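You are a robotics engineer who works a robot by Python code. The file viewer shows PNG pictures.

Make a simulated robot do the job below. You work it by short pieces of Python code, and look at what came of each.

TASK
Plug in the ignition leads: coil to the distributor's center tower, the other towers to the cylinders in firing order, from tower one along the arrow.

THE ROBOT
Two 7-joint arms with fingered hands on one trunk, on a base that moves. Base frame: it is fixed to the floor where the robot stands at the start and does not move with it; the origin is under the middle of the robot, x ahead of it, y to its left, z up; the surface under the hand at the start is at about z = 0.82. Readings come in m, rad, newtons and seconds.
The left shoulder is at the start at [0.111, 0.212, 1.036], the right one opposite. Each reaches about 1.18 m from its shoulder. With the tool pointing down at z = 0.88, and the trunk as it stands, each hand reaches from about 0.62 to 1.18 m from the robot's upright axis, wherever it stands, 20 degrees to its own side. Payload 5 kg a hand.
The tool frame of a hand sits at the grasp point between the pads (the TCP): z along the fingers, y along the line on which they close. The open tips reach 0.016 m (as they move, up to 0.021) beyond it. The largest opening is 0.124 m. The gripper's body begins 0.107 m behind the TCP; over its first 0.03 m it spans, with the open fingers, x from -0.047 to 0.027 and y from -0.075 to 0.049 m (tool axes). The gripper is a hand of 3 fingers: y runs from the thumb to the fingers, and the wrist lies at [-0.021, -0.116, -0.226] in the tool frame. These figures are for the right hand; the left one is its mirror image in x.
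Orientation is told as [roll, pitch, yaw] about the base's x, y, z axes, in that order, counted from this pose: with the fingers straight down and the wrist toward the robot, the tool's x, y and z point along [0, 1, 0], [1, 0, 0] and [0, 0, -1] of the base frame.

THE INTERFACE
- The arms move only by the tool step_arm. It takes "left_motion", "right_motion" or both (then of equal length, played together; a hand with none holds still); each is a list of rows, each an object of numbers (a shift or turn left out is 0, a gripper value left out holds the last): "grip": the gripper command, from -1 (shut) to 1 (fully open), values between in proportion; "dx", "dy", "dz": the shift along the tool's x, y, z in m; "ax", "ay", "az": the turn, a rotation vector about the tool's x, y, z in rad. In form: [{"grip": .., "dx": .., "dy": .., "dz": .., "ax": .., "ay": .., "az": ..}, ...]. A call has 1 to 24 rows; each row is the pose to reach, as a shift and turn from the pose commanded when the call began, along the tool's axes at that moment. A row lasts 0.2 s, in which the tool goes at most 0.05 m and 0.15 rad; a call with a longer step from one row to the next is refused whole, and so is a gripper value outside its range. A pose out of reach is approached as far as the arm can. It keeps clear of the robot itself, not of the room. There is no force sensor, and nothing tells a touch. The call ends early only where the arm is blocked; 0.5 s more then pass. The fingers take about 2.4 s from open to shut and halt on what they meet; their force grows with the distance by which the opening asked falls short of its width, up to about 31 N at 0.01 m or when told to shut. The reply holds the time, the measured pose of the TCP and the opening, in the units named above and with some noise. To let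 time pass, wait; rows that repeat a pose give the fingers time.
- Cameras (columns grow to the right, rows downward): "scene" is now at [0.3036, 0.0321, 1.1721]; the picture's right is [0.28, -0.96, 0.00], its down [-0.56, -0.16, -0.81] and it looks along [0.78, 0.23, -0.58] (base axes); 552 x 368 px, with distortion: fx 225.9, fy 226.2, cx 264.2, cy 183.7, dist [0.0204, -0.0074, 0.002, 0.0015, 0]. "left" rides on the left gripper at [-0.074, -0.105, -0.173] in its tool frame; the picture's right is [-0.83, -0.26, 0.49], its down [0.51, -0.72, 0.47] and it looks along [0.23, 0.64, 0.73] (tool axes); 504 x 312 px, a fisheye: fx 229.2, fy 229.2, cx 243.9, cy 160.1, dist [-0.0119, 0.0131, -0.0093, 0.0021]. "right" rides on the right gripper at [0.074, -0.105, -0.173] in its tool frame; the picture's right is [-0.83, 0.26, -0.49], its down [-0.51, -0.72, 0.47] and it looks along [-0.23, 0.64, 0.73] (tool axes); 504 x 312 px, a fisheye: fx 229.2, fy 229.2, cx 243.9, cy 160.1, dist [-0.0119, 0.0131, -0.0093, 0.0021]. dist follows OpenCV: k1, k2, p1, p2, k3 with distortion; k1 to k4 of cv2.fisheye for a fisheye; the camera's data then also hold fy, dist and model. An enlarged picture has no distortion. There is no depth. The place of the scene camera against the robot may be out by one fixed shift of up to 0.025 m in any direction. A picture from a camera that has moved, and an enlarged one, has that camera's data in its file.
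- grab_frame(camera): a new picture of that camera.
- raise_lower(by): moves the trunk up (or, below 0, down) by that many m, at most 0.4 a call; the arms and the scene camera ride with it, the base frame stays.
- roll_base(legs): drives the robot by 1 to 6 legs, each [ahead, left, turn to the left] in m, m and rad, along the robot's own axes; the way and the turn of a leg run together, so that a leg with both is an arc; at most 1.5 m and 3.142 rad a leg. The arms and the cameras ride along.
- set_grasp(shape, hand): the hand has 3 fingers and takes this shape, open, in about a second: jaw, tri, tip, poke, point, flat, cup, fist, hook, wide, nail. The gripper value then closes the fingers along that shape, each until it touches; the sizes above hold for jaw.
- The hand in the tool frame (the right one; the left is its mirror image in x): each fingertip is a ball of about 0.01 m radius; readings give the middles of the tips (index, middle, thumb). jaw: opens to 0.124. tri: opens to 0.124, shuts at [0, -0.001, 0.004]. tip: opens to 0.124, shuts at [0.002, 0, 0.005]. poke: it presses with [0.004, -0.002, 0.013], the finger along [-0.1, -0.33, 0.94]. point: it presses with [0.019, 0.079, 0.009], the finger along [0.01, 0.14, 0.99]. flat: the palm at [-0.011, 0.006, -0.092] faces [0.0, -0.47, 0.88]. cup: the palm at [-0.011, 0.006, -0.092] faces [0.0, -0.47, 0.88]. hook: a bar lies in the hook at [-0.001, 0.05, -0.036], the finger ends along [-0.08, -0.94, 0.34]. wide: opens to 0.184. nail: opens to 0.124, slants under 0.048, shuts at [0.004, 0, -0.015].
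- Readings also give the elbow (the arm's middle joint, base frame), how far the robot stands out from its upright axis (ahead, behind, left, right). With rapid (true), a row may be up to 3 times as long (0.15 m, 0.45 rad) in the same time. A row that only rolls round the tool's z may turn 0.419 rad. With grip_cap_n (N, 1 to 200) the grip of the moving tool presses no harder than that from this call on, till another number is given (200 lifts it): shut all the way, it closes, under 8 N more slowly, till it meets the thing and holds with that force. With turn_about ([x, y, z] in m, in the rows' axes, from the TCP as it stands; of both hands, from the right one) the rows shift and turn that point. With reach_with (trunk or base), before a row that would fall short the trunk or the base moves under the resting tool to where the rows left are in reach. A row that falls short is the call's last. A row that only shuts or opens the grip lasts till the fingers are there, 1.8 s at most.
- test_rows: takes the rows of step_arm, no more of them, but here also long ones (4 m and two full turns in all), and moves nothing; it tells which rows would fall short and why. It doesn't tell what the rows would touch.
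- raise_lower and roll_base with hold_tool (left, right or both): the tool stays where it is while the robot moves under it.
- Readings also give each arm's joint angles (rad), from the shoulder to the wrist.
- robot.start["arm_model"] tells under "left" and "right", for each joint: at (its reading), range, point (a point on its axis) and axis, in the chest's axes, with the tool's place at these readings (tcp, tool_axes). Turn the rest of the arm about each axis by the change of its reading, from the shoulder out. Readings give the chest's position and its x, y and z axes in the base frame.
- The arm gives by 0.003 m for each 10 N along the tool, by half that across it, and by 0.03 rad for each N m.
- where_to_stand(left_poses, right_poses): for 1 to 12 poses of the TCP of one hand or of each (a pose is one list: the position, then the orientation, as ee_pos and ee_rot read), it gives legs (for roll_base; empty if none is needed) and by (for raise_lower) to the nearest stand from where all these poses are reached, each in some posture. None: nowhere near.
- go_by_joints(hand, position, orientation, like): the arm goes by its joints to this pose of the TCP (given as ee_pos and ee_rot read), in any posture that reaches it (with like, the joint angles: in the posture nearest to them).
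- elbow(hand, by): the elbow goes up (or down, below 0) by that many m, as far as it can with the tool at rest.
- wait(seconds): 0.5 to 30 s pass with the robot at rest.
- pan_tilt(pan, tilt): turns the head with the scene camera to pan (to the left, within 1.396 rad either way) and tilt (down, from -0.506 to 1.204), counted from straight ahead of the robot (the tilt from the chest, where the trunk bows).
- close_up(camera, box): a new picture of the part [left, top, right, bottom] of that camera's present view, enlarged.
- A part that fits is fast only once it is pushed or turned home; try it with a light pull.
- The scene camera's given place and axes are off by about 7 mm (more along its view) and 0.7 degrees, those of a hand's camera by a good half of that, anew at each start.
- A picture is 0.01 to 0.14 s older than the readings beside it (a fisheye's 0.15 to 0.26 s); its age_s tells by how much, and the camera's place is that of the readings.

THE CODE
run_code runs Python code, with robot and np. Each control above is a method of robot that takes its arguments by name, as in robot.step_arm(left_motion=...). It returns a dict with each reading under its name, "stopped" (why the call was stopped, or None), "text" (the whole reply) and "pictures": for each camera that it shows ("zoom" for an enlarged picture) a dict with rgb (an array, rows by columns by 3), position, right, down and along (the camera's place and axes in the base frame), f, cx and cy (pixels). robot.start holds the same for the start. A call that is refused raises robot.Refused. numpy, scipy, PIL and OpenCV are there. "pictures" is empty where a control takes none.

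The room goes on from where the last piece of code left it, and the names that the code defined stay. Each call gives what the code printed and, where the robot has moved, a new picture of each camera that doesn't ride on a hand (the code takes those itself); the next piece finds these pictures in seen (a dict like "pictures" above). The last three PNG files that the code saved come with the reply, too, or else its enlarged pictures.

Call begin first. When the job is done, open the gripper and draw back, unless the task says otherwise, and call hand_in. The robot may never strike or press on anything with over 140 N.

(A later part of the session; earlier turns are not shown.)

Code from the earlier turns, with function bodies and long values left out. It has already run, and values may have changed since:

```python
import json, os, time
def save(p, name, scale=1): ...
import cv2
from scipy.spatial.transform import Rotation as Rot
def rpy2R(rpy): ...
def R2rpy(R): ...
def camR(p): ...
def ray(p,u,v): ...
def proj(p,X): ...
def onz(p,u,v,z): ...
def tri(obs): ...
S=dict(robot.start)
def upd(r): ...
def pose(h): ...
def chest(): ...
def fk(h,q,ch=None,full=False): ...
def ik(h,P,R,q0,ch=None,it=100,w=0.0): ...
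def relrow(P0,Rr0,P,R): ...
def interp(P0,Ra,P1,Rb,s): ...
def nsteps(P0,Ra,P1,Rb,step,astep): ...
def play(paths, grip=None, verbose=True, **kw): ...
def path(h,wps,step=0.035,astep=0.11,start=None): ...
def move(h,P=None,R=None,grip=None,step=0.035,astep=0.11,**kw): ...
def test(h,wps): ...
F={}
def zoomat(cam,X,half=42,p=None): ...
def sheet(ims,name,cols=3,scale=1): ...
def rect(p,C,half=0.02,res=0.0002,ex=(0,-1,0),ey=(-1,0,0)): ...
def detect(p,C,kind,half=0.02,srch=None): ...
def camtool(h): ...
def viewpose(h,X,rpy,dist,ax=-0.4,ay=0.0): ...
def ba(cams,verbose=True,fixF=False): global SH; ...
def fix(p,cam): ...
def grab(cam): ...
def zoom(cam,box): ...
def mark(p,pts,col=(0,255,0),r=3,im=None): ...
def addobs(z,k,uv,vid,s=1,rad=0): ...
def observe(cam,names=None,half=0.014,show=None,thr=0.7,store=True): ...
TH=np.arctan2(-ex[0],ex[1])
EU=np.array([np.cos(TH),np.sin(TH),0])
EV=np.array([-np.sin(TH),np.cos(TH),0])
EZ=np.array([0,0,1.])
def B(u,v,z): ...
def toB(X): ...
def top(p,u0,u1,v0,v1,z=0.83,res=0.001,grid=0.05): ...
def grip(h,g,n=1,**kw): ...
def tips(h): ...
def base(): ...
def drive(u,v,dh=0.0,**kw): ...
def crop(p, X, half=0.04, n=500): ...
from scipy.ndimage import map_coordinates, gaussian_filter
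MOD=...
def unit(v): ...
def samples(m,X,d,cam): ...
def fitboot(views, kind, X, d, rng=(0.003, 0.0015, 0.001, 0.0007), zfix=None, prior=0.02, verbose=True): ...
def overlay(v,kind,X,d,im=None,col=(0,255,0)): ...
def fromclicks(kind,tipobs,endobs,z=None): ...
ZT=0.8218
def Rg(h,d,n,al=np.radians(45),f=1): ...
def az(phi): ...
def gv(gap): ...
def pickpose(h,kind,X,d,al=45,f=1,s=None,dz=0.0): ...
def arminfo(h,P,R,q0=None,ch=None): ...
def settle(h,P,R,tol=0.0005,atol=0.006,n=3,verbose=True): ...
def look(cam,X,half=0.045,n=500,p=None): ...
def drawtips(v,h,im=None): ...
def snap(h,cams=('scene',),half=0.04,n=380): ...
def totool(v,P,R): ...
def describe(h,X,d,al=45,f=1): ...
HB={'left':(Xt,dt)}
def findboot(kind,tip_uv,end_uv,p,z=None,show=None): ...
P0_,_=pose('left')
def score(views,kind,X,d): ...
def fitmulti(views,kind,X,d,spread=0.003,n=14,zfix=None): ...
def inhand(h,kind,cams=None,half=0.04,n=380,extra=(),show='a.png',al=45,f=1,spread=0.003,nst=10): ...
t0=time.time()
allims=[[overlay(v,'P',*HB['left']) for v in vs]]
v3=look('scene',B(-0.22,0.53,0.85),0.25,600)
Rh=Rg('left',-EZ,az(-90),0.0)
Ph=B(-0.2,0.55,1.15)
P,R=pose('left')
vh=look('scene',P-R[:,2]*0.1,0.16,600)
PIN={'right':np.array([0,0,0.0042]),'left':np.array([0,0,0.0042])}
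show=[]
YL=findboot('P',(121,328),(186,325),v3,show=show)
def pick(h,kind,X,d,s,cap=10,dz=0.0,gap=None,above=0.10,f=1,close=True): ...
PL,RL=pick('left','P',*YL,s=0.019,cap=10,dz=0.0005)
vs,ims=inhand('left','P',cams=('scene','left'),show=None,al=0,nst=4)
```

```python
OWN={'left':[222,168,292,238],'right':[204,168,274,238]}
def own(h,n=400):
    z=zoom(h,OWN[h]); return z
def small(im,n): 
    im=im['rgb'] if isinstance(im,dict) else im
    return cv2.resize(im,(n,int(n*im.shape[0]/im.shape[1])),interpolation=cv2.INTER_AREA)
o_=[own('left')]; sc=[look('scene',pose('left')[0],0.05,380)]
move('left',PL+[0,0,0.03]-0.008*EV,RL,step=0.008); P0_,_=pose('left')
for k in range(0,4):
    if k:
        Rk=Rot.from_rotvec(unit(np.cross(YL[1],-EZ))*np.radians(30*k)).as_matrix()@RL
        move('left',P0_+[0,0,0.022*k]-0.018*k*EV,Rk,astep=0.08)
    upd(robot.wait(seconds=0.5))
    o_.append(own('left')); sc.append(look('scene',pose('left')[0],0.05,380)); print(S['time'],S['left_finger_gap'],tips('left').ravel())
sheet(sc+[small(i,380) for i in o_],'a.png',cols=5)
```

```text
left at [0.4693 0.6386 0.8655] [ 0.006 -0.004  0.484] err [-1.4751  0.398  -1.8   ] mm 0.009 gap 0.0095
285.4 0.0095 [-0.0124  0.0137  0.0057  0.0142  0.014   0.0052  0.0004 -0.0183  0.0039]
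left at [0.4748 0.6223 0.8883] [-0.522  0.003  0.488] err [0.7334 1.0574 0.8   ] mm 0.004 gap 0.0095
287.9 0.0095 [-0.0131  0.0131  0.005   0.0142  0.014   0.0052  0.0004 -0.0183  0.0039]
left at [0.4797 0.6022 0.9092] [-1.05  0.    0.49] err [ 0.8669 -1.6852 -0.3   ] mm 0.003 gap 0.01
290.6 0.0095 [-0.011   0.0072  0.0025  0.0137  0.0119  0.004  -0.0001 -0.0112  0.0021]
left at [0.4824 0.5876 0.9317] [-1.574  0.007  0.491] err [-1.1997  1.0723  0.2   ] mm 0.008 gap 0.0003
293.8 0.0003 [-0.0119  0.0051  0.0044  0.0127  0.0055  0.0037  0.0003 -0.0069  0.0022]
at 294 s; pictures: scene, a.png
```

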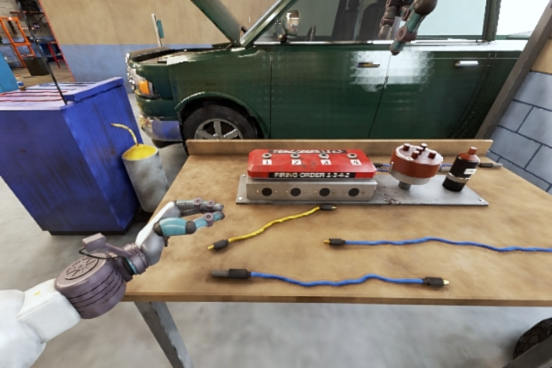

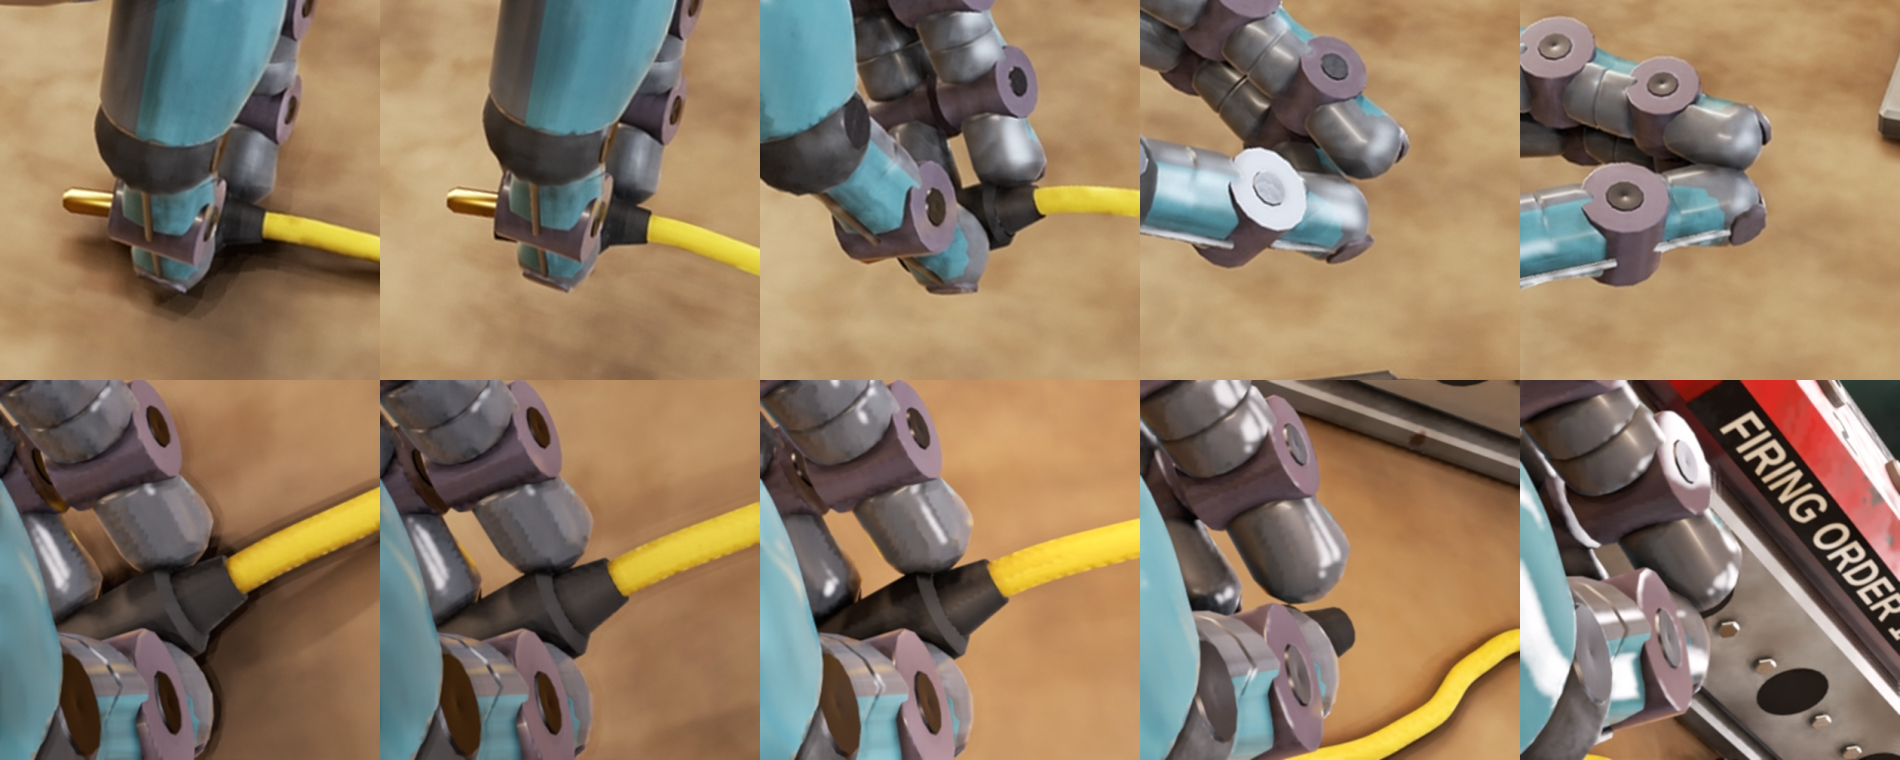

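```python
grip('left',gv(0.036))
move('left',B(-0.25,0.70,1.0),Rg('left',az(100),-EZ,0.0))
ps=grab('scene'); show=[]
v3=look('scene',B(-0.22,0.50,0.83),0.25,700)
Xg=B(-0.265,0.58,0.835)
Pv,Rv=viewpose('right',Xg,[1.25,0,TH+0.55],0.42,-0.35,0.0)
print(toB(Pv)); q=arminfo('right',Pv,Rv); print('cam',toB(Pv+Rv@camtool('right')[0]))
Pv,Rv=viewpose('right',Xg,[1.57,0,TH+0.4],0.42,-0.35,0.25)
print(toB(Pv)); q=arminfo('right',Pv,Rv); print('cam',toB(Pv+Rv@camtool('right')[0]))
save(v3,'a.png')
```

```text
left at [0.4533 0.7001 0.9995] [-0.001 -0.002  0.445] err [-0.3234 -0.718  -0.5   ] mm 0.003 gap 0.033
[-0.2495  0.3439  0.7966]
right e 0.0000 [ 0.93  0.63 -0.33  1.6   1.93 -1.23  0.1 ] elbow [-0.66 -0.01  0.8 ] wrist [-0.23  0.15  0.83]
cam [-0.2654  0.169   0.9213]
[-0.2092  0.3616  0.7832]
right e 0.0001 [ 0.88  0.47 -0.23  1.46  2.04 -1.17  0.1 ] elbow [-0.67  0.06  0.75] wrist [-0.21  0.16  0.76]
cam [-0.2386  0.1614  0.8574]
at 298 s; pictures: scene, a.png
```

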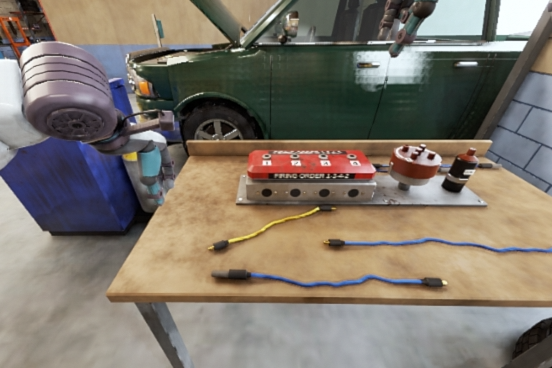

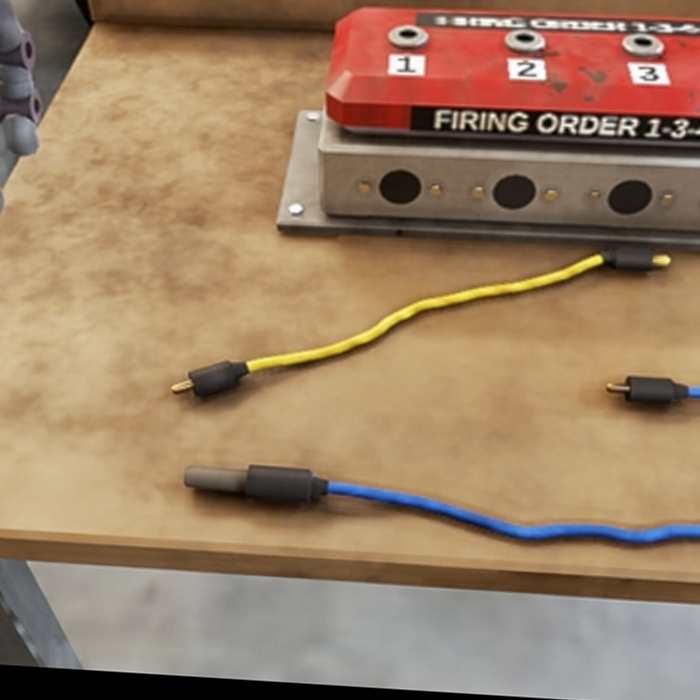

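```python
show=[]
YL=findboot('P',(172,389),(246,367),v3,show=show)
for phi in(20,40,60):
  for al in(35,45):
    Rv=Rg('right',-EZ,az(phi),np.radians(al),-1); cp,cR=camtool('right')
    cam=YL[0]-unit([YL[1][0],YL[1][1],0])*0.33; cam[2]=0.88+(0.173*np.sin(np.radians(al))-0.074*np.cos(np.radians(al)))
    Pv=cam-Rv@cp; dcam=(Rv@cR).T@(YL[0]-cam)
    print(phi,al,'tcp',toB(Pv),'dir',np.degrees(np.arctan2(dcam[:2],dcam[2])).round(0),end=' '); arminfo('right',Pv,Rv)
```

```text
fit n 65 inl 62 med 0.09 mm
boot [-0.2621  0.605   0.8308] az 118.0
20 35 tcp [0.0297 0.4752 0.88  ] dir [ -1. -55.] right e 0.0001 [ 1.66  0.55 -1.05  1.4   1.63 -0.73 -1.74] elbow [-0.44  0.04  0.97] wrist [-0.07  0.35  1.  ]
20 45 tcp [0.0208 0.4719 0.88  ] dir [ -9. -51.] right e 0.0001 [ 1.67  0.49 -0.97  1.35  1.57 -0.95 -1.62] elbow [-0.43  0.07  0.97] wrist [-0.06  0.36  1.02]
40 35 tcp [-0.0338  0.5123  0.88  ] dir [  1. -36.] right e 0.0001 [ 1.59  0.49 -0.91  1.4   1.81 -1.03 -2.07] elbow [-0.45  0.07  0.94] wrist [-0.09  0.36  1.  ]
40 45 tcp [-0.0411  0.5062  0.88  ] dir [ -2. -32.] right e 0.0001 [ 1.62  0.45 -0.89  1.36  1.73 -1.19 -1.92] elbow [-0.43  0.08  0.95] wrist [-0.07  0.37  1.02]
60 35 tcp [-0.1063  0.5255  0.88  ] dir [  0. -16.] right e 0.0000 [ 1.53  0.44 -0.81  1.4   1.9  -1.35 -2.27] elbow [-0.45  0.08  0.92] wrist [-0.1   0.37  1.  ]
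60 45 tcp [-0.111   0.5173  0.88  ] dir [  1. -14.] right e 0.0001 [ 1.59  0.42 -0.83  1.37  1.83 -1.47 -2.13] elbow [-0.44  0.1   0.94] wrist [-0.1   0.38  1.02]
at 298 s; pictures: 527_zoom.png
```

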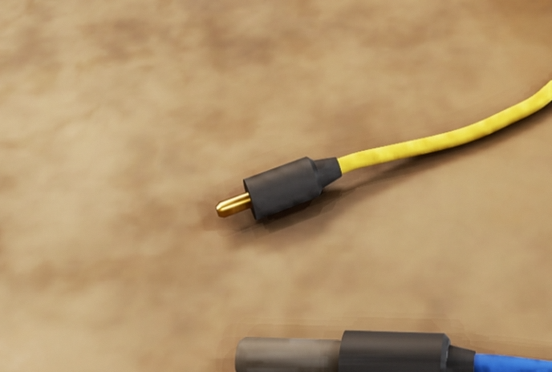

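```python
Xg=B(-0.265,0.60,0.85)
Pv,Rv=viewpose('right',Xg,[1.1,0,TH+0.5],0.42,-0.35,0.1); Pv[2]=max(Pv[2],0.90)
print(toB(Pv),'cam',toB(Pv+Rv@camtool('right')[0])); q=arminfo('right',Pv,Rv)
print(test('right',[(Pv+[0,0,0.15],Rv),(Pv,Rv)]))
upd(robot.set_grasp(shape='tri',hand='right')); grip('right',gv(0.034))
play({'right':path('right',[(Pv+[0,0,0.15],Rv),(Pv,Rv)])}); print(toB(S['right_elbow']))
PL,RL=pick('left','P',*YL,s=0.016,dz=-0.0005,close=False)
upd(robot.wait(seconds=0.5)); Pm,_=pose('left'); i0=[look('right',Pm,0.04,500)]; print(tips('left'))
grip('left',-1,3,grip_cap_n=10); print('gap',S['left_finger_gap'],tips('left').ravel()); upd(robot.wait(seconds=0.5)); i0.append(look('right',Pm,0.04,500))
Rk=Rot.from_rotvec(unit(np.cross(EV,-EZ))*np.radians(15)).as_matrix()@Rg('left',EV,-EZ,0.0)
move('left',PL+[0,0,0.012],RL,step=0.006); move('left',B(-0.265,0.60,0.86),Rk,astep=0.08);upd(robot.wait(seconds=0.5)); Pm,_=pose('left')
i0.append(look('right',Pm,0.04,500)); print('gap',S['left_finger_gap'],tips('left').ravel())
sheet(i0,'a.png')
```

```text
[-0.2311  0.3693  0.9   ] cam [-0.2654  0.2131  1.0444]
right e 0.0002 [ 1.07  0.67 -0.35  1.78  1.76 -1.19  0.36] elbow [-0.62 -0.02  0.83] wrist [-0.22  0.18  0.96]
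every row is in reach
right fingertips at the last pose, as now bent (base frame): [[0.581, 0.413, 0.899], [0.595, 0.343, 0.915], [0.531, 0.364, 0.899]]
right at [0.5608 0.3862 0.9019] [ 1.099 -0.003  0.768] err [ 1.3596 -0.6962  1.9   ] mm 0.003 gap 0.0334
[-0.623  -0.0021  0.8133]
left at [0.4791 0.5968 0.862 ] [0.008 0.001 0.75 ] err [1.0063 2.392  0.7   ] mm 0.010 gap 0.0334
left settled err [-2.6376 -0.9432 -0.6   ] 0.006 gap 0.0334 elbow [-0.46  0.99  1.12]
left at [0.4807 0.5943 0.8368] [-0.004 -0.003  0.751] err [ 2.6063 -0.108   0.5   ] mm 0.007 gap 0.0335
left settled err [-0.4082  0.0001  1.8   ] 0.009 gap 0.0324 elbow [-0.46  0.99  1.1 ]
[[-0.0119  0.0262  0.0048]
 [ 0.012   0.0275  0.0054]
 [ 0.     -0.0284  0.0032]]
gap 0.015 [-0.0124  0.0153  0.0039  0.013   0.0157  0.0048  0.0005 -0.0182  0.0026]
left at [0.4779 0.5947 0.8463] [-0.001  0.005  0.761] err [-0.1937  0.292  -2.    ] mm 0.007 gap 0.015
left at [0.4661 0.5999 0.8602] [-0.259 -0.004  0.268] err [ 0.4602 -0.5158  0.2   ] mm 0.005 gap 0.0131
gap 0.0131 [-0.0124  0.0153  0.0039  0.0132  0.0135  0.0046  0.0003 -0.0184  0.004 ]
at 317 s; pictures: scene, a.png
```

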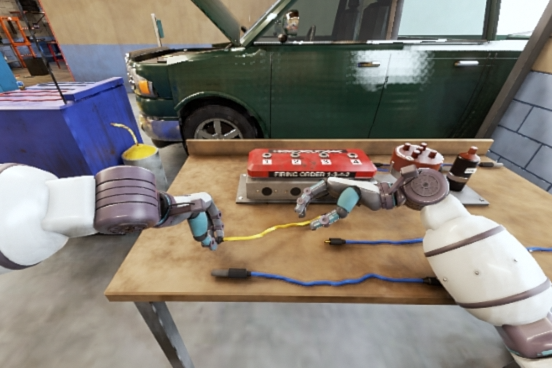

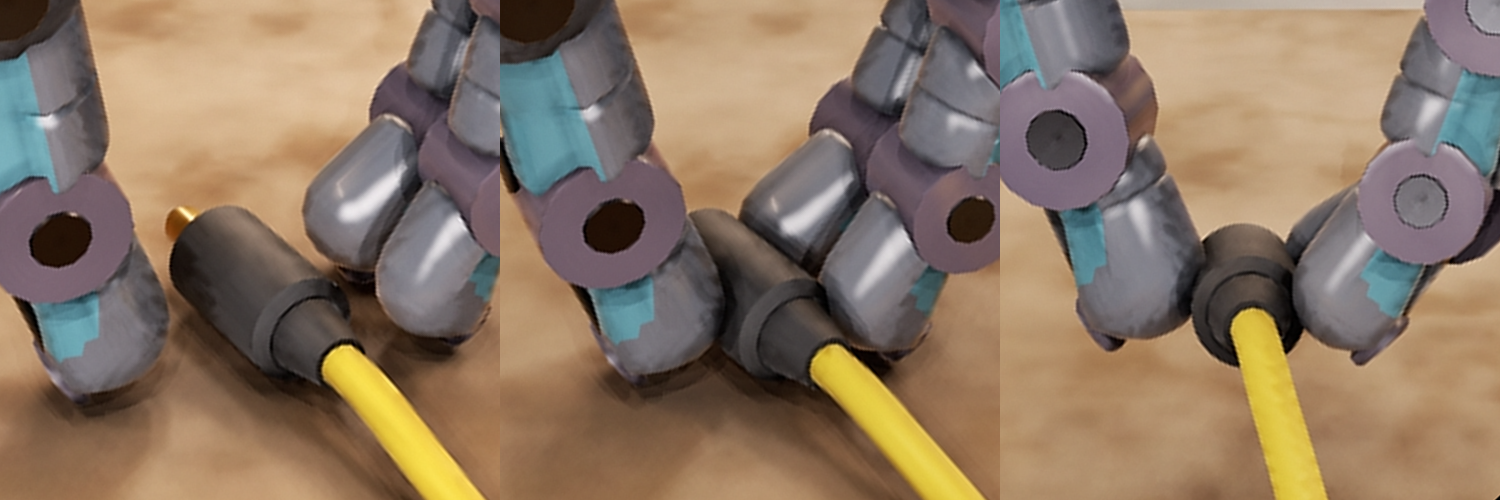

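```python
Pk,_=pose('left'); ims=[]
def axv():
    upd(robot.wait(seconds=0.5)); P,R=pose('left'); v=look('right',P+R@PIN['left'],0.03,380); 
    cv2.putText(v['rgb'],'t%.0f gap %.1f'%(S['time'],S['left_finger_gap']*1000),(4,16),0,0.55,(0,255,0),1); ims.append(v); print(S['time'],S['left_finger_gap'],tips('left').ravel())
axv()
upd(robot.wait(seconds=6)); axv()
play({'left':path('left',[(Pk+0.01*EU,Rk),(Pk,Rk)]*3,step=0.004)}); axv()
def Rroll(a): return Rot.from_rotvec(unit(np.cross(EV,-EZ))*np.radians(a)).as_matrix()@Rg('left',EV,-EZ,0.0)
move('left',Pk+[0,0,0.012],Rroll(45),astep=0.06); axv()
move('left',Pk,Rk,astep=0.06); axv()
sheet(ims,'a.png',cols=5)
```

```text
317.8 0.0131 [-0.0124  0.0153  0.0039  0.0132  0.0135  0.0046  0.0003 -0.0184  0.004 ]
324.5 0.0145 [-0.0128  0.016   0.005   0.0132  0.0135  0.0046  0.     -0.0182  0.0034]
left at [0.4653 0.5983 0.8616] [-0.261 -0.005  0.262] err [-0.6 -2.   1.2] mm 0.008 gap 0.015
328.8 0.015 [-0.0122  0.0151  0.0036  0.0127  0.0138  0.0045  0.     -0.0182  0.0034]
left at [0.4672 0.6011 0.8719] [-0.79   0.002  0.269] err [ 1.3  0.8 -0.5] mm 0.005 gap 0.015
331.8 0.015 [-0.0122  0.0151  0.0036  0.0127  0.0138  0.0045  0.     -0.0182  0.0034]
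left at [0.465  0.6    0.8601] [-0.264  0.     0.275] err [-0.9 -0.3 -0.3] mm 0.007 gap 0.015
334.6 0.0135 [-0.0122  0.0151  0.0036  0.0127  0.0138  0.0045 -0.0001 -0.0181  0.004 ]
at 335 s; pictures: scene, a.png
```

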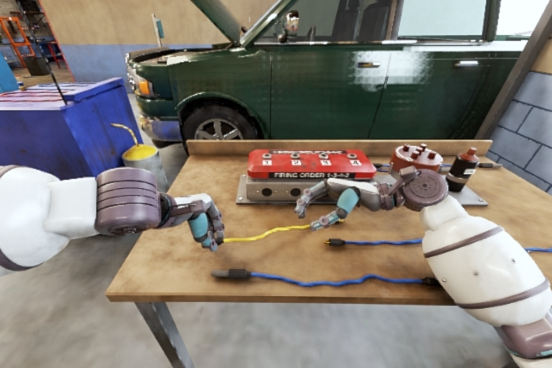

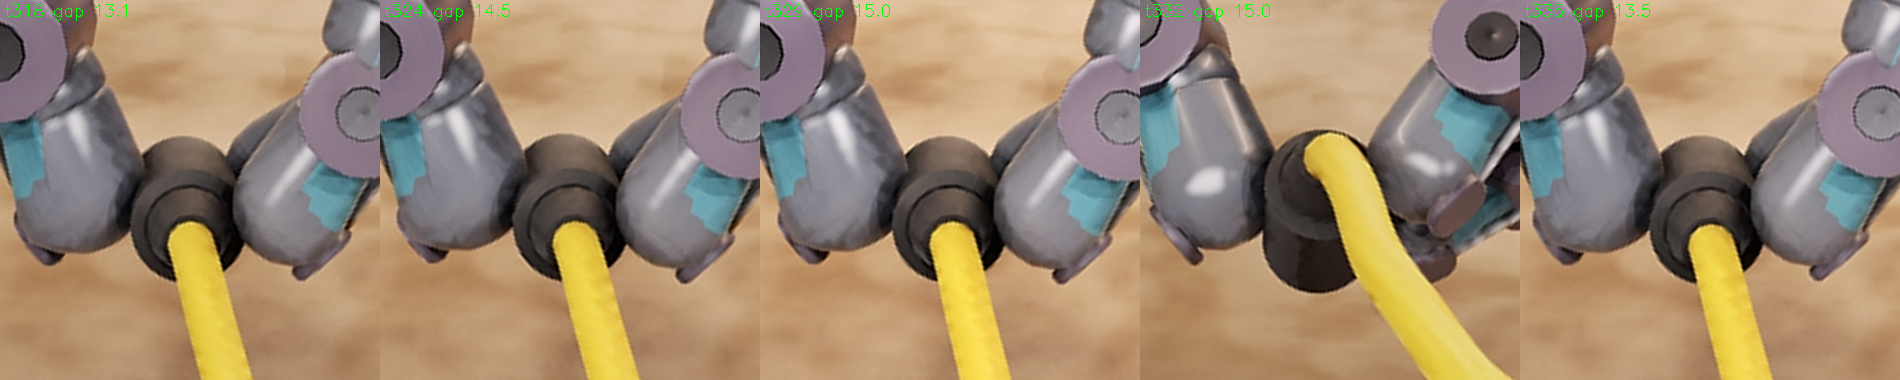

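```python
ims=[]; o_=[]
for a,dz_ in((45,0.012),(60,0.025),(75,0.045),(90,0.06)):
    move('left',Pk+[0,0,dz_]-EV*a/90*0.02,Rroll(a),astep=0.06); axv(); o_.append(small(own('left'),380))
    if S['left_finger_gap']<0.004: break
sheet(ims+o_,'a.png',cols=len(ims)); print(toB(S['left_elbow']))
```

```text
left at [0.4693 0.5906 0.8726] [-0.777  0.002  0.262] err [ 0.7519 -0.057   0.2   ] mm 0.011 gap 0.0134
337.7 0.0135 [-0.0122  0.0151  0.0036  0.0127  0.0138  0.0045 -0.0001 -0.0181  0.004 ]
left at [0.4689 0.588  0.8849] [-1.049  0.001  0.268] err [-0.5308  0.5573 -0.5   ] mm 0.002 gap 0.0135
339.8 0.0135 [-0.0122  0.0151  0.0036  0.0127  0.0138  0.0045 -0.0001 -0.0181  0.004 ]
left at [0.4699 0.5843 0.9055] [-1.312 -0.007  0.268] err [-0.4135  0.0717  0.1   ] mm 0.008 gap 0.0126
341.9 0.0126 [-0.0122  0.0151  0.0036  0.0127  0.0138  0.0045 -0.0001 -0.0181  0.004 ]
left at [0.4709 0.582  0.9198] [-1.57   0.002  0.265] err [-0.2962  0.986  -0.6   ] mm 0.004 gap 0.0126
344.1 0.0126 [-0.0122  0.0151  0.0036  0.0127  0.0138  0.0045 -0.0001 -0.0181  0.004 ]
[-0.6803  1.1177  1.0042]
at 344 s; pictures: scene, a.png
```

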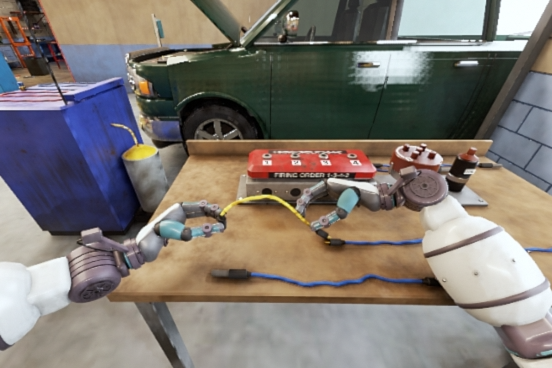

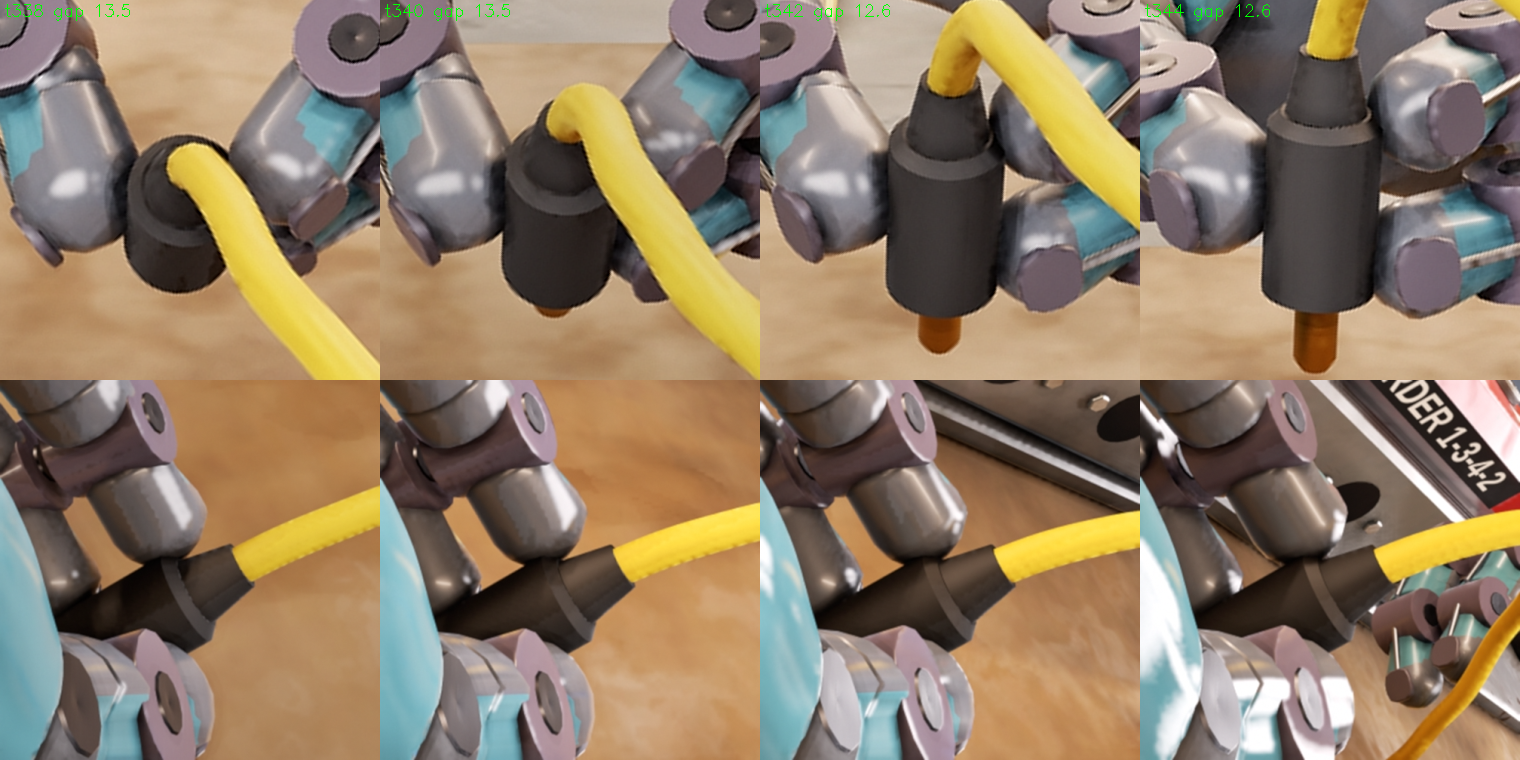

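```python
HB['left']=(np.array([0.016,-0.001,0.006]),np.array([1.0,0,0]))
vs,ims=inhand('left','P',cams=('scene','right','left'),show=None,al=0,nst=6); print(HB['left'])
grip('left',-1,1,grip_cap_n=13)
play({'left':path('left',[(B(-0.25,0.61,0.885),Rroll(45)),(B(-0.22,0.68,0.855),Rroll(10))],astep=0.07,step=0.02)})
move('right',B(-0.25,0.22,1.02),Rg('right',-EV,-EZ,0.0))
upd(robot.wait(seconds=0.5))
v3=look('scene',B(-0.22,0.50,0.83),0.25,600); save(v3,'b.png')
sheet(ims+[small(own('left'),380)],'a.png',cols=4); print(S['left_finger_gap'])
```

```text
score 21.4 in hand: face 21.3 mm past tips; axis out 4.9, y 0.6 mm; tilt n -3.7 deg, y -2.6 deg
(array([ 0.0154, -0.0019,  0.0073]), array([ 0.9969, -0.045 , -0.064 ]))
left at [0.4877 0.6884 0.8572] [-0.174 -0.002  0.272] err [-0.1487 -1.0763  2.2   ] mm 0.004 gap 0.0116
right at [0.5798 0.2384 1.0186] [-0.001 -0.001  0.269] err [-0.9317  0.4464 -1.4   ] mm 0.002 gap 0.0334
0.0113
at 354 s; pictures: scene, b.png, a.png
```

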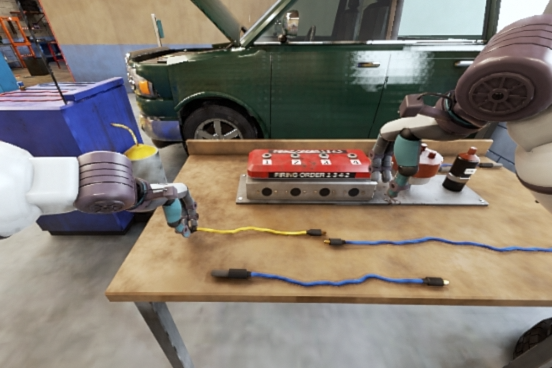

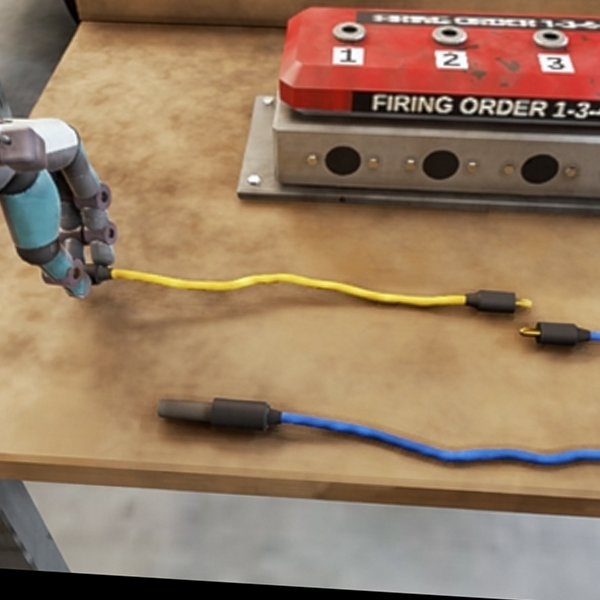

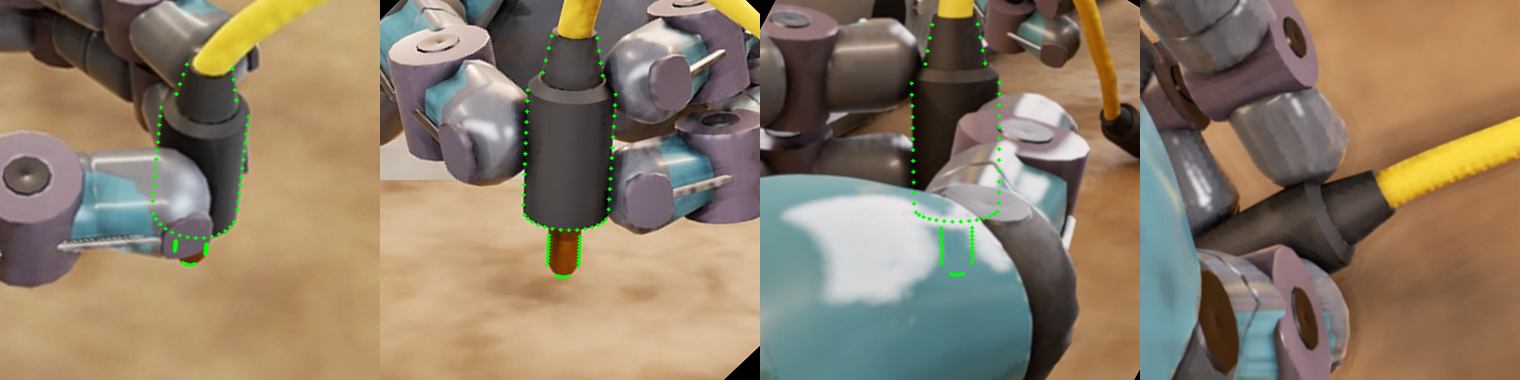

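```python
def describe(h,X,d,al=0,f=1):
    t=tips(h); 
    zi=lambda x:(X+d*((x-X[0])/d[0]))
    print('in hand: face x %.1f; axis y,z at index (%.1f,%.1f) middle (%.1f,%.1f); tilt y %.1f z %.1f deg; gap %.1f'%(X[0]*1000,*(zi(t[0][0])[1:]*1000),*(zi(t[1][0])[1:]*1000),np.degrees(np.arcsin(d[1])),np.degrees(np.arcsin(d[2])),S[h+'_finger_gap']*1000))
move('left',B(-0.20,0.735,0.85),Rroll(5),step=0.012)
upd(robot.wait(seconds=0.8))
v3=look('scene',B(-0.22,0.50,0.83),0.25,600); save(v3,'b.png'); print(S['left_finger_gap'])
```

```text
left at [0.4913 0.7485 0.8501] [-0.089  0.003  0.269] err [-1.2702  0.691   0.1   ] mm 0.004 gap 0.0113
0.0113
at 356 s; pictures: scene, b.png
```

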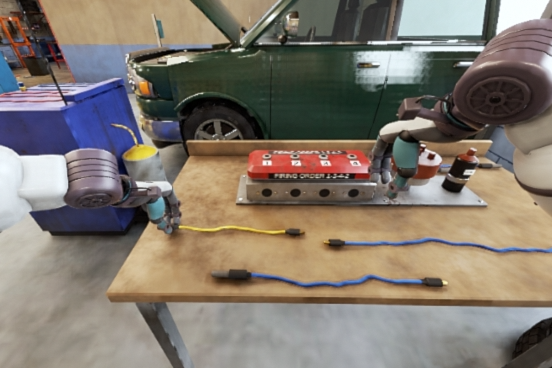

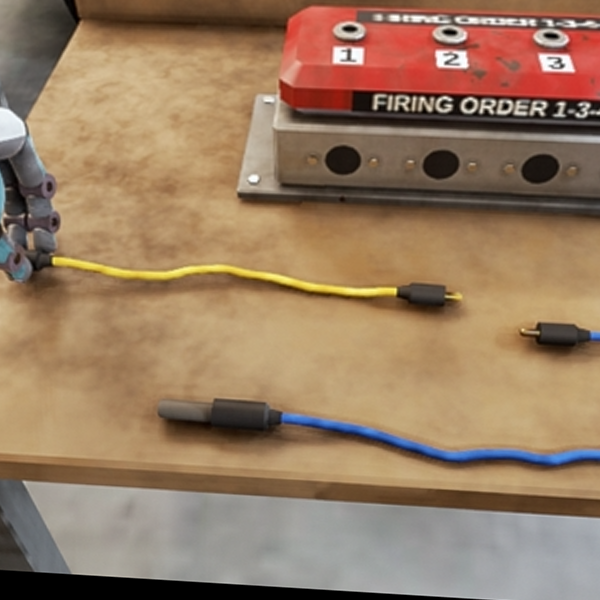

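```python
def settle(h,P,R,tol=0.0005,atol=0.007,n=4,verbose=True):
    log=[]
    for i in range(n):
        P0,Ra=pose(h); e=np.linalg.norm(P-P0); ea=Rot.from_matrix(Ra.T@R).magnitude(); log.append(round(e*1000,1))
        if e<tol and ea<atol: break
        if e>0.012 or ea>0.08: print('settle: too far',e,ea); break
        Rt=R if ea>=atol else Ra
        r=upd(robot.step_arm(**{h+'_motion':[relrow(P0,Ra,P0+(P-P0)*0.85,Rt)]*3}))
    P0,Ra=pose(h)
    if verbose: print(h,'settled',log,'err',((toB(P0)-toB(P))*1000).round(1),'%.3f'%Rot.from_matrix(Ra.T@R).magnitude(),'gap',S[h+'_finger_gap'],'elbow',toB(S[h+'_elbow']).round(2))
def shift(h,dP,step=0.005,hold=1,**kw):
    P0,Ra=pose(h); n=max(1,int(np.ceil(np.linalg.norm(dP)/step)))
    rows=[relrow(P0,Ra,P0+np.array(dP)*(k+1)/n,Ra) for k in range(n)]; rows+=[rows[-1]]*hold
    r=upd(robot.step_arm(**{h+'_motion':rows},**kw)); return pose(h)[0]-P0
def pick(h,kind,X,d,s,cap=12,gap=None,above=0.10,f=1,close=True,zt=None):
    zt=zt or ZT; R=Rg(h,unit([d[0],d[1],0]),-EZ,0.0,f); P=X-d*s; P[2]=zt+0.0142; w=2*MOD[kind]['r']
    P=P+R[:,1]*0.0005
    grip(h,gv(gap or w+0.014))
    r=play({h:path(h,[(P+[0,0,above],R),(P+[0,0,0.03],R)])})
    if np.linalg.norm(pose(h)[0]-P-[0,0,0.03])>0.008: raise Exception('not there')
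    settle(h,P+[0,0,0.03],R,n=1,verbose=False)
    move(h,P+[0,0,0.008],R,step=0.008,verbose=False); settle(h,P+[0,0,0.008],R)
    shift(h,[0,0,P[2]-pose(h)[0][2]],step=0.003); print('down: err',((toB(pose(h)[0])-toB(P))*1000).round(1))
    if close:
        grip(h,-1,3,grip_cap_n=cap); print('gap',S[h+'_finger_gap'],tips(h).ravel())
    Pm,Rm=pose(h); HB[h]=(Rm.T@(X-Pm),Rm.T@d)
    return P,R
show=[]
YR=findboot('P',(462,297),(398,292),v3,show=show)
PR,RR=pick('right','P',*YR,s=0.015)
shift('right',[0,0,0.015]); upd(robot.wait(seconds=0.5))
vs,ims=inhand('right','P',cams=('scene','right'),show=None,nst=3)
sheet([small(show[0],380)]+ims+[small(own('right'),380),small(own('left'),380)],'a.png',cols=5); print(S['left_finger_gap'],S['right_finger_gap'])
```

```text
fit n 72 inl 68 med 0.11 mm
boot [-0.2085  0.3797  0.8308] az -92.7
right at [0.5759 0.4178 0.8663] [-0.004  0.002  0.226] err [0.2204 0.1293 0.3   ] mm 0.007 gap 0.0323
right settled [np.float64(2.1), np.float64(2.6), np.float64(1.0), np.float64(1.3)] err [-0.5 -2.4 -1.4] 0.005 gap 0.0323 elbow [-0.51  0.01  0.9 ]
down: err [ 0.9 -0.7  0.4]
gap 0.0116 [ 0.0121  0.0133  0.0052 -0.0125  0.0131  0.0051  0.0007 -0.0195  0.0029]
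score 13.1 in hand: face x -13.5; axis y,z at index (-1.6,5.2) middle (-1.7,7.4); tilt y -0.2 z 4.8 deg; gap 11.2
0.0114 0.0112
at 367 s; pictures: scene, a.png
```

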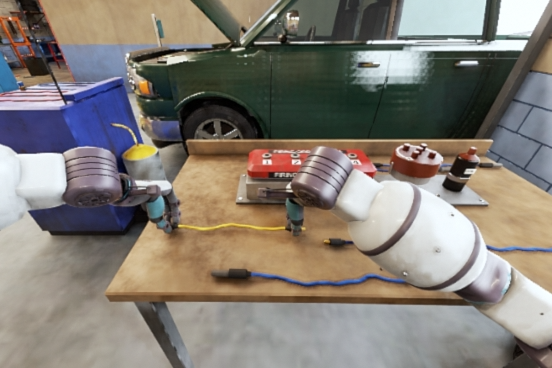

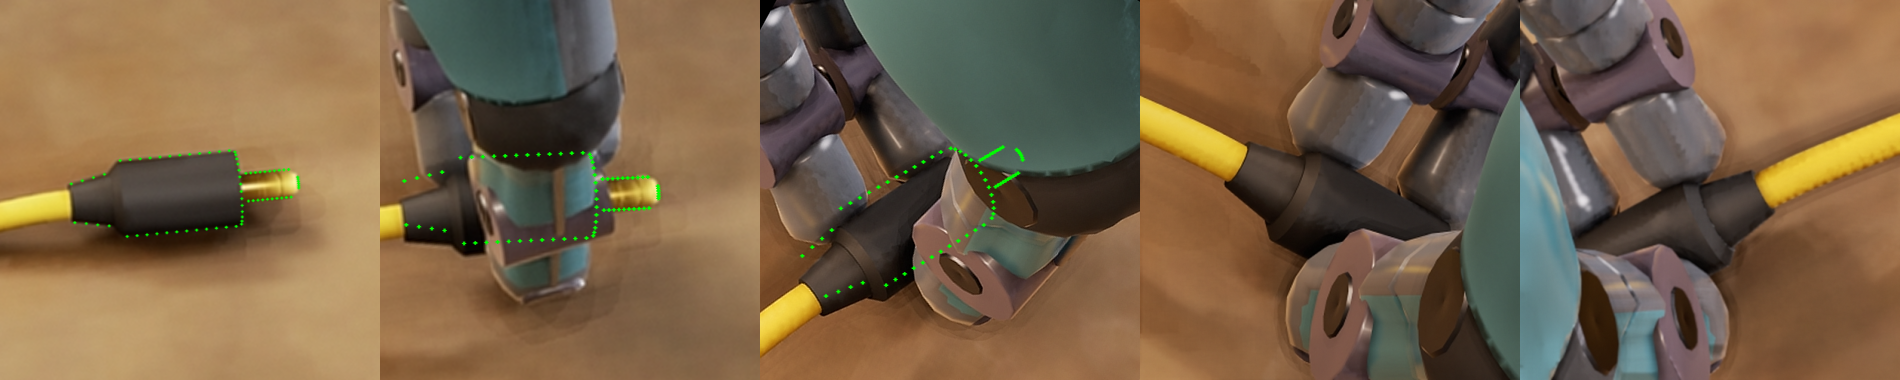

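```python
def path2(wps,step=0.03,astep=0.08):
    cur={h:pose(h) for h in wps[0]}; out={h:[] for h in cur}
    for w in wps:
        n=max(nsteps(*cur[h],np.array(w[h][0],float),w[h][1],step,astep) for h in cur)
        for h in cur:
            out[h]+=[interp(*cur[h],np.array(w[h][0],float),w[h][1],(k+1)/n) for k in range(n)]; cur[h]=(np.array(w[h][0],float),w[h][1])
    return out
def Rh(h,phi,tilt=90,f=1):
    # tilt 0: tool down, boot level, pointing opposite to az(phi); tilt 90: pin down, fingers along az(phi)
    a=np.radians(tilt); o=az(phi); d=-o*np.cos(a)-EZ*np.sin(a); n=-EZ*np.cos(a)+o*np.sin(a)
    return Rg(h,d,n,0.0,f)
w=[dict(left=(B(-0.21,0.72,0.92),Rh('left',-90,10)),right=(B(-0.21,0.40,0.92),Rh('right',90,10))),
   dict(left=(B(-0.21,0.67,1.0),Rh('left',-85,50)),right=(B(-0.21,0.39,1.0),Rh('right',85,50))),
   dict(left=(B(-0.2,0.59,1.07),Rh('left',-70,90)),right=(B(-0.2,0.39,1.07),Rh('right',70,90)))]
for h in('left','right'): print(test(h,[x[h] for x in w])[:60])
play(path2(w)); upd(robot.wait(seconds=0.5))
print(S['left_finger_gap'],S['right_finger_gap'],toB(S['left_elbow']),toB(S['right_elbow']))
vl,il=inhand('left','P',cams=('scene','right','left'),show=None,nst=3)
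vr,ir=inhand('right','P',cams=('scene','left','right'),show=None,nst=3)
sheet(il+ir,'a.png',cols=3)
```

```text
every row is in reach
left fingertips at the last pose, as n
every row is in reach
right fingertips at the last pose, as 
left at [0.5302 0.6074 1.0717] [-1.571  0.001  0.613] err [-0.7675 -0.5854  1.7   ] mm 0.004 gap 0.0108
right at [0.5836 0.4147 1.0703] [ 1.575 -0.007 -0.076] err [-0.3292 -0.4252  0.3   ] mm 0.010 gap 0.011
0.0108 0.0116 [-0.6586  1.1066  0.9881] [-0.6714  0.0789  0.7362]
score 19.4 in hand: face x 15.7; axis y,z at index (-0.5,11.3) middle (-1.6,9.4); tilt y -2.6 z -4.5 deg; gap 10.8
score 15.0 in hand: face x -13.1; axis y,z at index (-2.0,6.9) middle (-2.3,7.9); tilt y -0.7 z 2.4 deg; gap 11.6
at 373 s; pictures: scene, a.png
```

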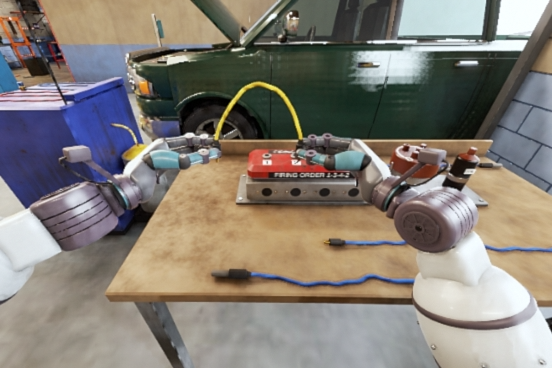

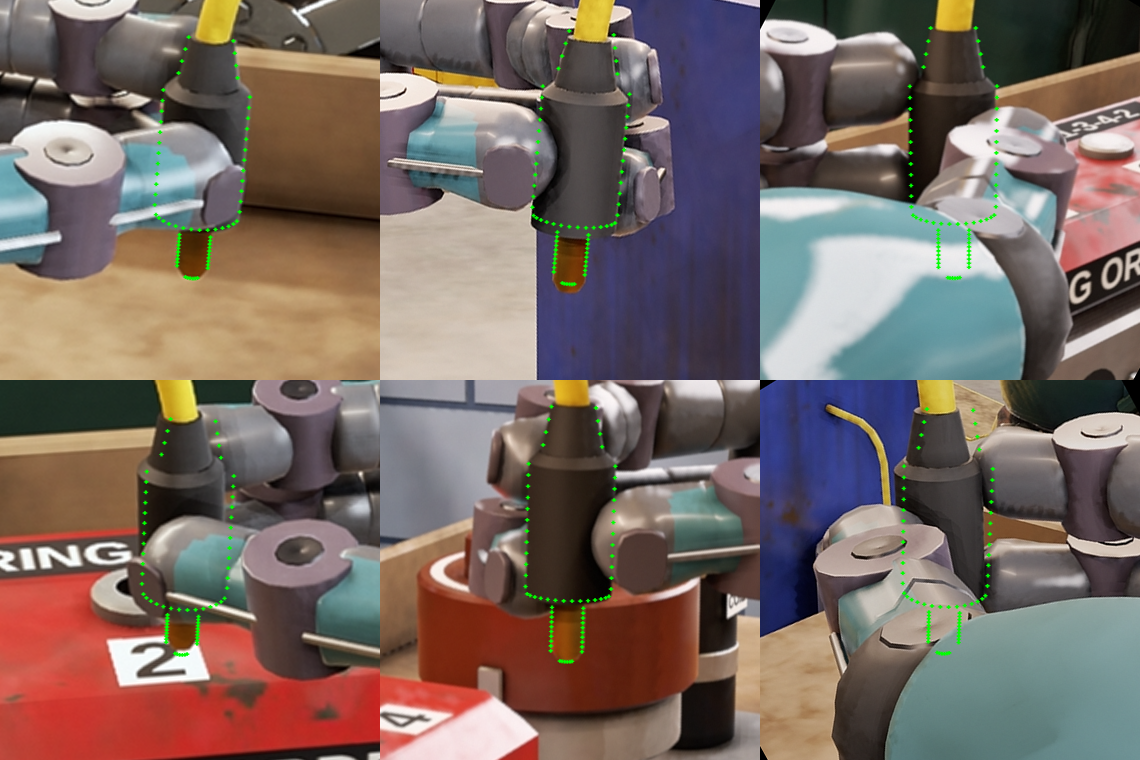

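```python
ol=[small(own('left'),380)]
upd(robot.elbow(hand='right',by=0.22)); print(toB(S['right_elbow']))
drive(-0.88,-0.09,0)
upd(robot.pan_tilt(pan=0.0,tilt=0.5)); upd(robot.wait(seconds=0.5))
ol.append(small(own('left'),380)); ol.append(small(own('right'),380))
print(S['left_finger_gap'],S['right_finger_gap'],toB(pose('left')[0]),toB(pose('right')[0]),toB(S['left_elbow']),toB(S['right_elbow']))
sheet([o_[-1]]+ol,'a.png',cols=4)
for h,T,phi in(('left',B(0,0,1.0),-25),('left',B(0,0,1.0),-60),('right',B(0,-0.16,1.0),60)): arminfo(h,T,Rh(h,phi))
```

```text
[-0.6428 -0.1312  0.9531]
base [-0.8898 -0.0979 -0.01  ]
0.0106 0.0117 [-0.1686  0.0045  1.0707] [-0.1718 -0.194   1.07  ] [-0.6214  0.5272  0.9923] [-0.6193 -0.7079  0.9558]
left e 0.0000 [ 1.27  0.52 -0.84  1.93 -0.52 -1.23  2.74] elbow [-0.5   0.33  0.84] wrist [-0.2   0.    0.98]
left e 0.0001 [ 1.34  0.8  -0.87  1.85 -0.08 -0.45  2.69] elbow [-0.54  0.43  0.91] wrist [-0.16  0.12  0.98]
right e 0.0001 [ 1.32  0.69 -0.83  1.85 -0.05 -0.5   2.56] elbow [-0.52 -0.6   0.88] wrist [-0.16 -0.28  0.98]
at 382 s; pictures: scene, a.png
```

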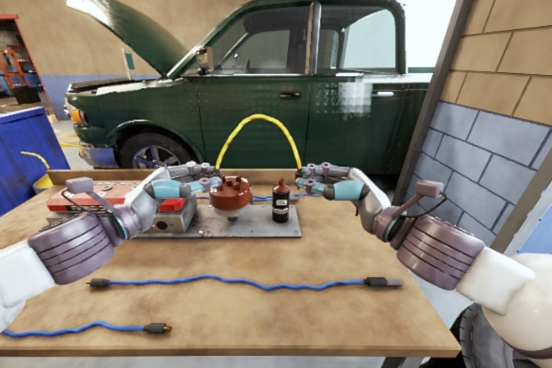

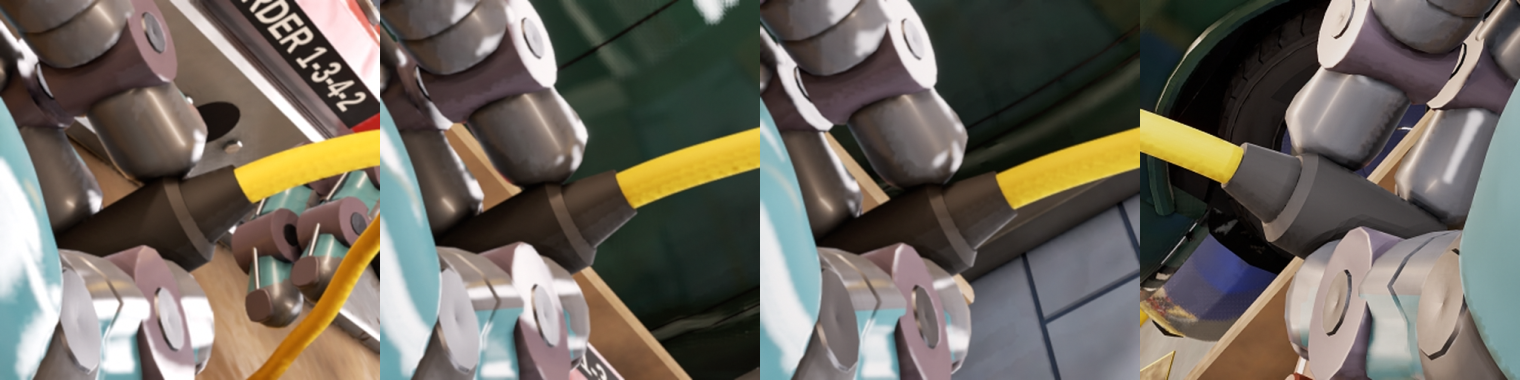

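```python
def align(a,b):
    a=unit(a); b=unit(b); c=np.cross(a,b); s=np.linalg.norm(c)
    return np.eye(3) if s<1e-9 else Rot.from_rotvec(c/s*np.arctan2(s,a@b)).as_matrix()
def target(h,kind,k,hgt,phi,f=1):
    Xt,dt=HB[h]; R=Rh(h,phi,90,f); R=align(R@dt,-EZ)@R
    return F[k]+EZ*(hgt+MOD[kind]['pl'])-R@Xt,R
def register(v,k,half=0.012):
    # shift the camera so that socket k is seen where it is
    uv,s,rad,vis,P=detect(v,F[k],'C' if k[0]=='C' and k!='CO' else 'T',half)
    o,d=ray(v,*uv); e=F[k]-o; e=e-d*(e@d); q=dict(v)
    if s>0.55 and np.linalg.norm(e)<0.0045: q['position']=v['position']+e
    print('[%s %.2f %.1fmm]'%(k,s,np.linalg.norm(e)*1000),end=' '); return q
def measure(h,kind,k,cams,ref=None,n=420,nst=2,spread=0.002,half=None):
    P,R=pose(h); Xt,dt=HB[h]; X=P+R@Xt; d=R@dt; m=MOD[kind]
    C=(X-d*m['c1']+F[k])/2; hf=half or max(0.04,np.linalg.norm(X-d*m['c1']-F[k])/2+0.012)
    vs=[look(c,C,hf,n) for c in cams]
    vs=[register(v,(ref[i] if ref else k)) if not(ref and ref[i] is None) else v for i,v in enumerate(vs)]
    X,d=fitmulti(vs,kind,X,d,spread,nst); HB[h]=(R.T@(X-P),R.T@d)
    tip=X+d*m['pl']; e=(toB(tip)-toB(F[k]))*1000
    print('tip vs socket (u,v,z) mm',e.round(1),'lean u %.1f v %.1f deg'%(np.degrees(d@EU),np.degrees(d@EV))); describe(h,*HB[h])
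    ims=[mark(v,[F[k]],(255,0,255),2,overlay(v,kind,X,d)) for v in vs]
    return tip,d,ims
w=[dict(left=target('left','P','TC',0.06,-62),right=target('right','P','CO',0.04,62)),dict(left=target('left','P','TC',0.045,-62),right=target('right','P','CO',0.012,62))]
for h in('left','right'): print(test(h,[x[h] for x in w])[:60])
play(path2(w[:1])); play(path2(w[1:],step=0.008)); upd(robot.wait(seconds=0.6))
tip,d,ims=measure('right','P','CO',('scene','left'),nst=4,n=500)
sheet(ims,'a.png'); print(toB(S['left_elbow']),toB(S['right_elbow']))
```

```text
every row is in reach
left fingertips at the last pose, as n
every row is in reach
right fingertips at the last pose, as 
left at [0.8744 0.1001 1.0688] [-1.65  -0.045  0.762] err [ 0.6169 -0.1138 -2.4994] mm 0.004 gap 0.0106
right at [ 0.9253 -0.0696  1.0491] [ 1.535 -0.01  -0.224] err [ 2.0699  0.3307 -0.6239] mm 0.008 gap 0.0117
left at [0.8737 0.101  1.0582] [-1.65  -0.045  0.762] err [-0.0831  0.7862  1.9006] mm 0.004 gap 0.0106
right at [ 0.9221 -0.0707  1.0218] [ 1.525 -0.016 -0.224] err [-1.1301 -0.7693  0.0761] mm 0.006 gap 0.0121
[CO 0.59 0.1mm] [CO 0.58 1.8mm] score 25.1 tip vs socket (u,v,z) mm [-1.4 -0.  14.4] lean u -0.1 v -2.6 deg
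in hand: face x -10.5; axis y,z at index (-3.1,8.6) middle (-3.0,8.7); tilt y 0.2 z 0.3 deg; gap 12.1
[-0.5368  0.4295  0.9054] [-0.5164 -0.6192  0.9164]
at 387 s; pictures: scene, a.png
```

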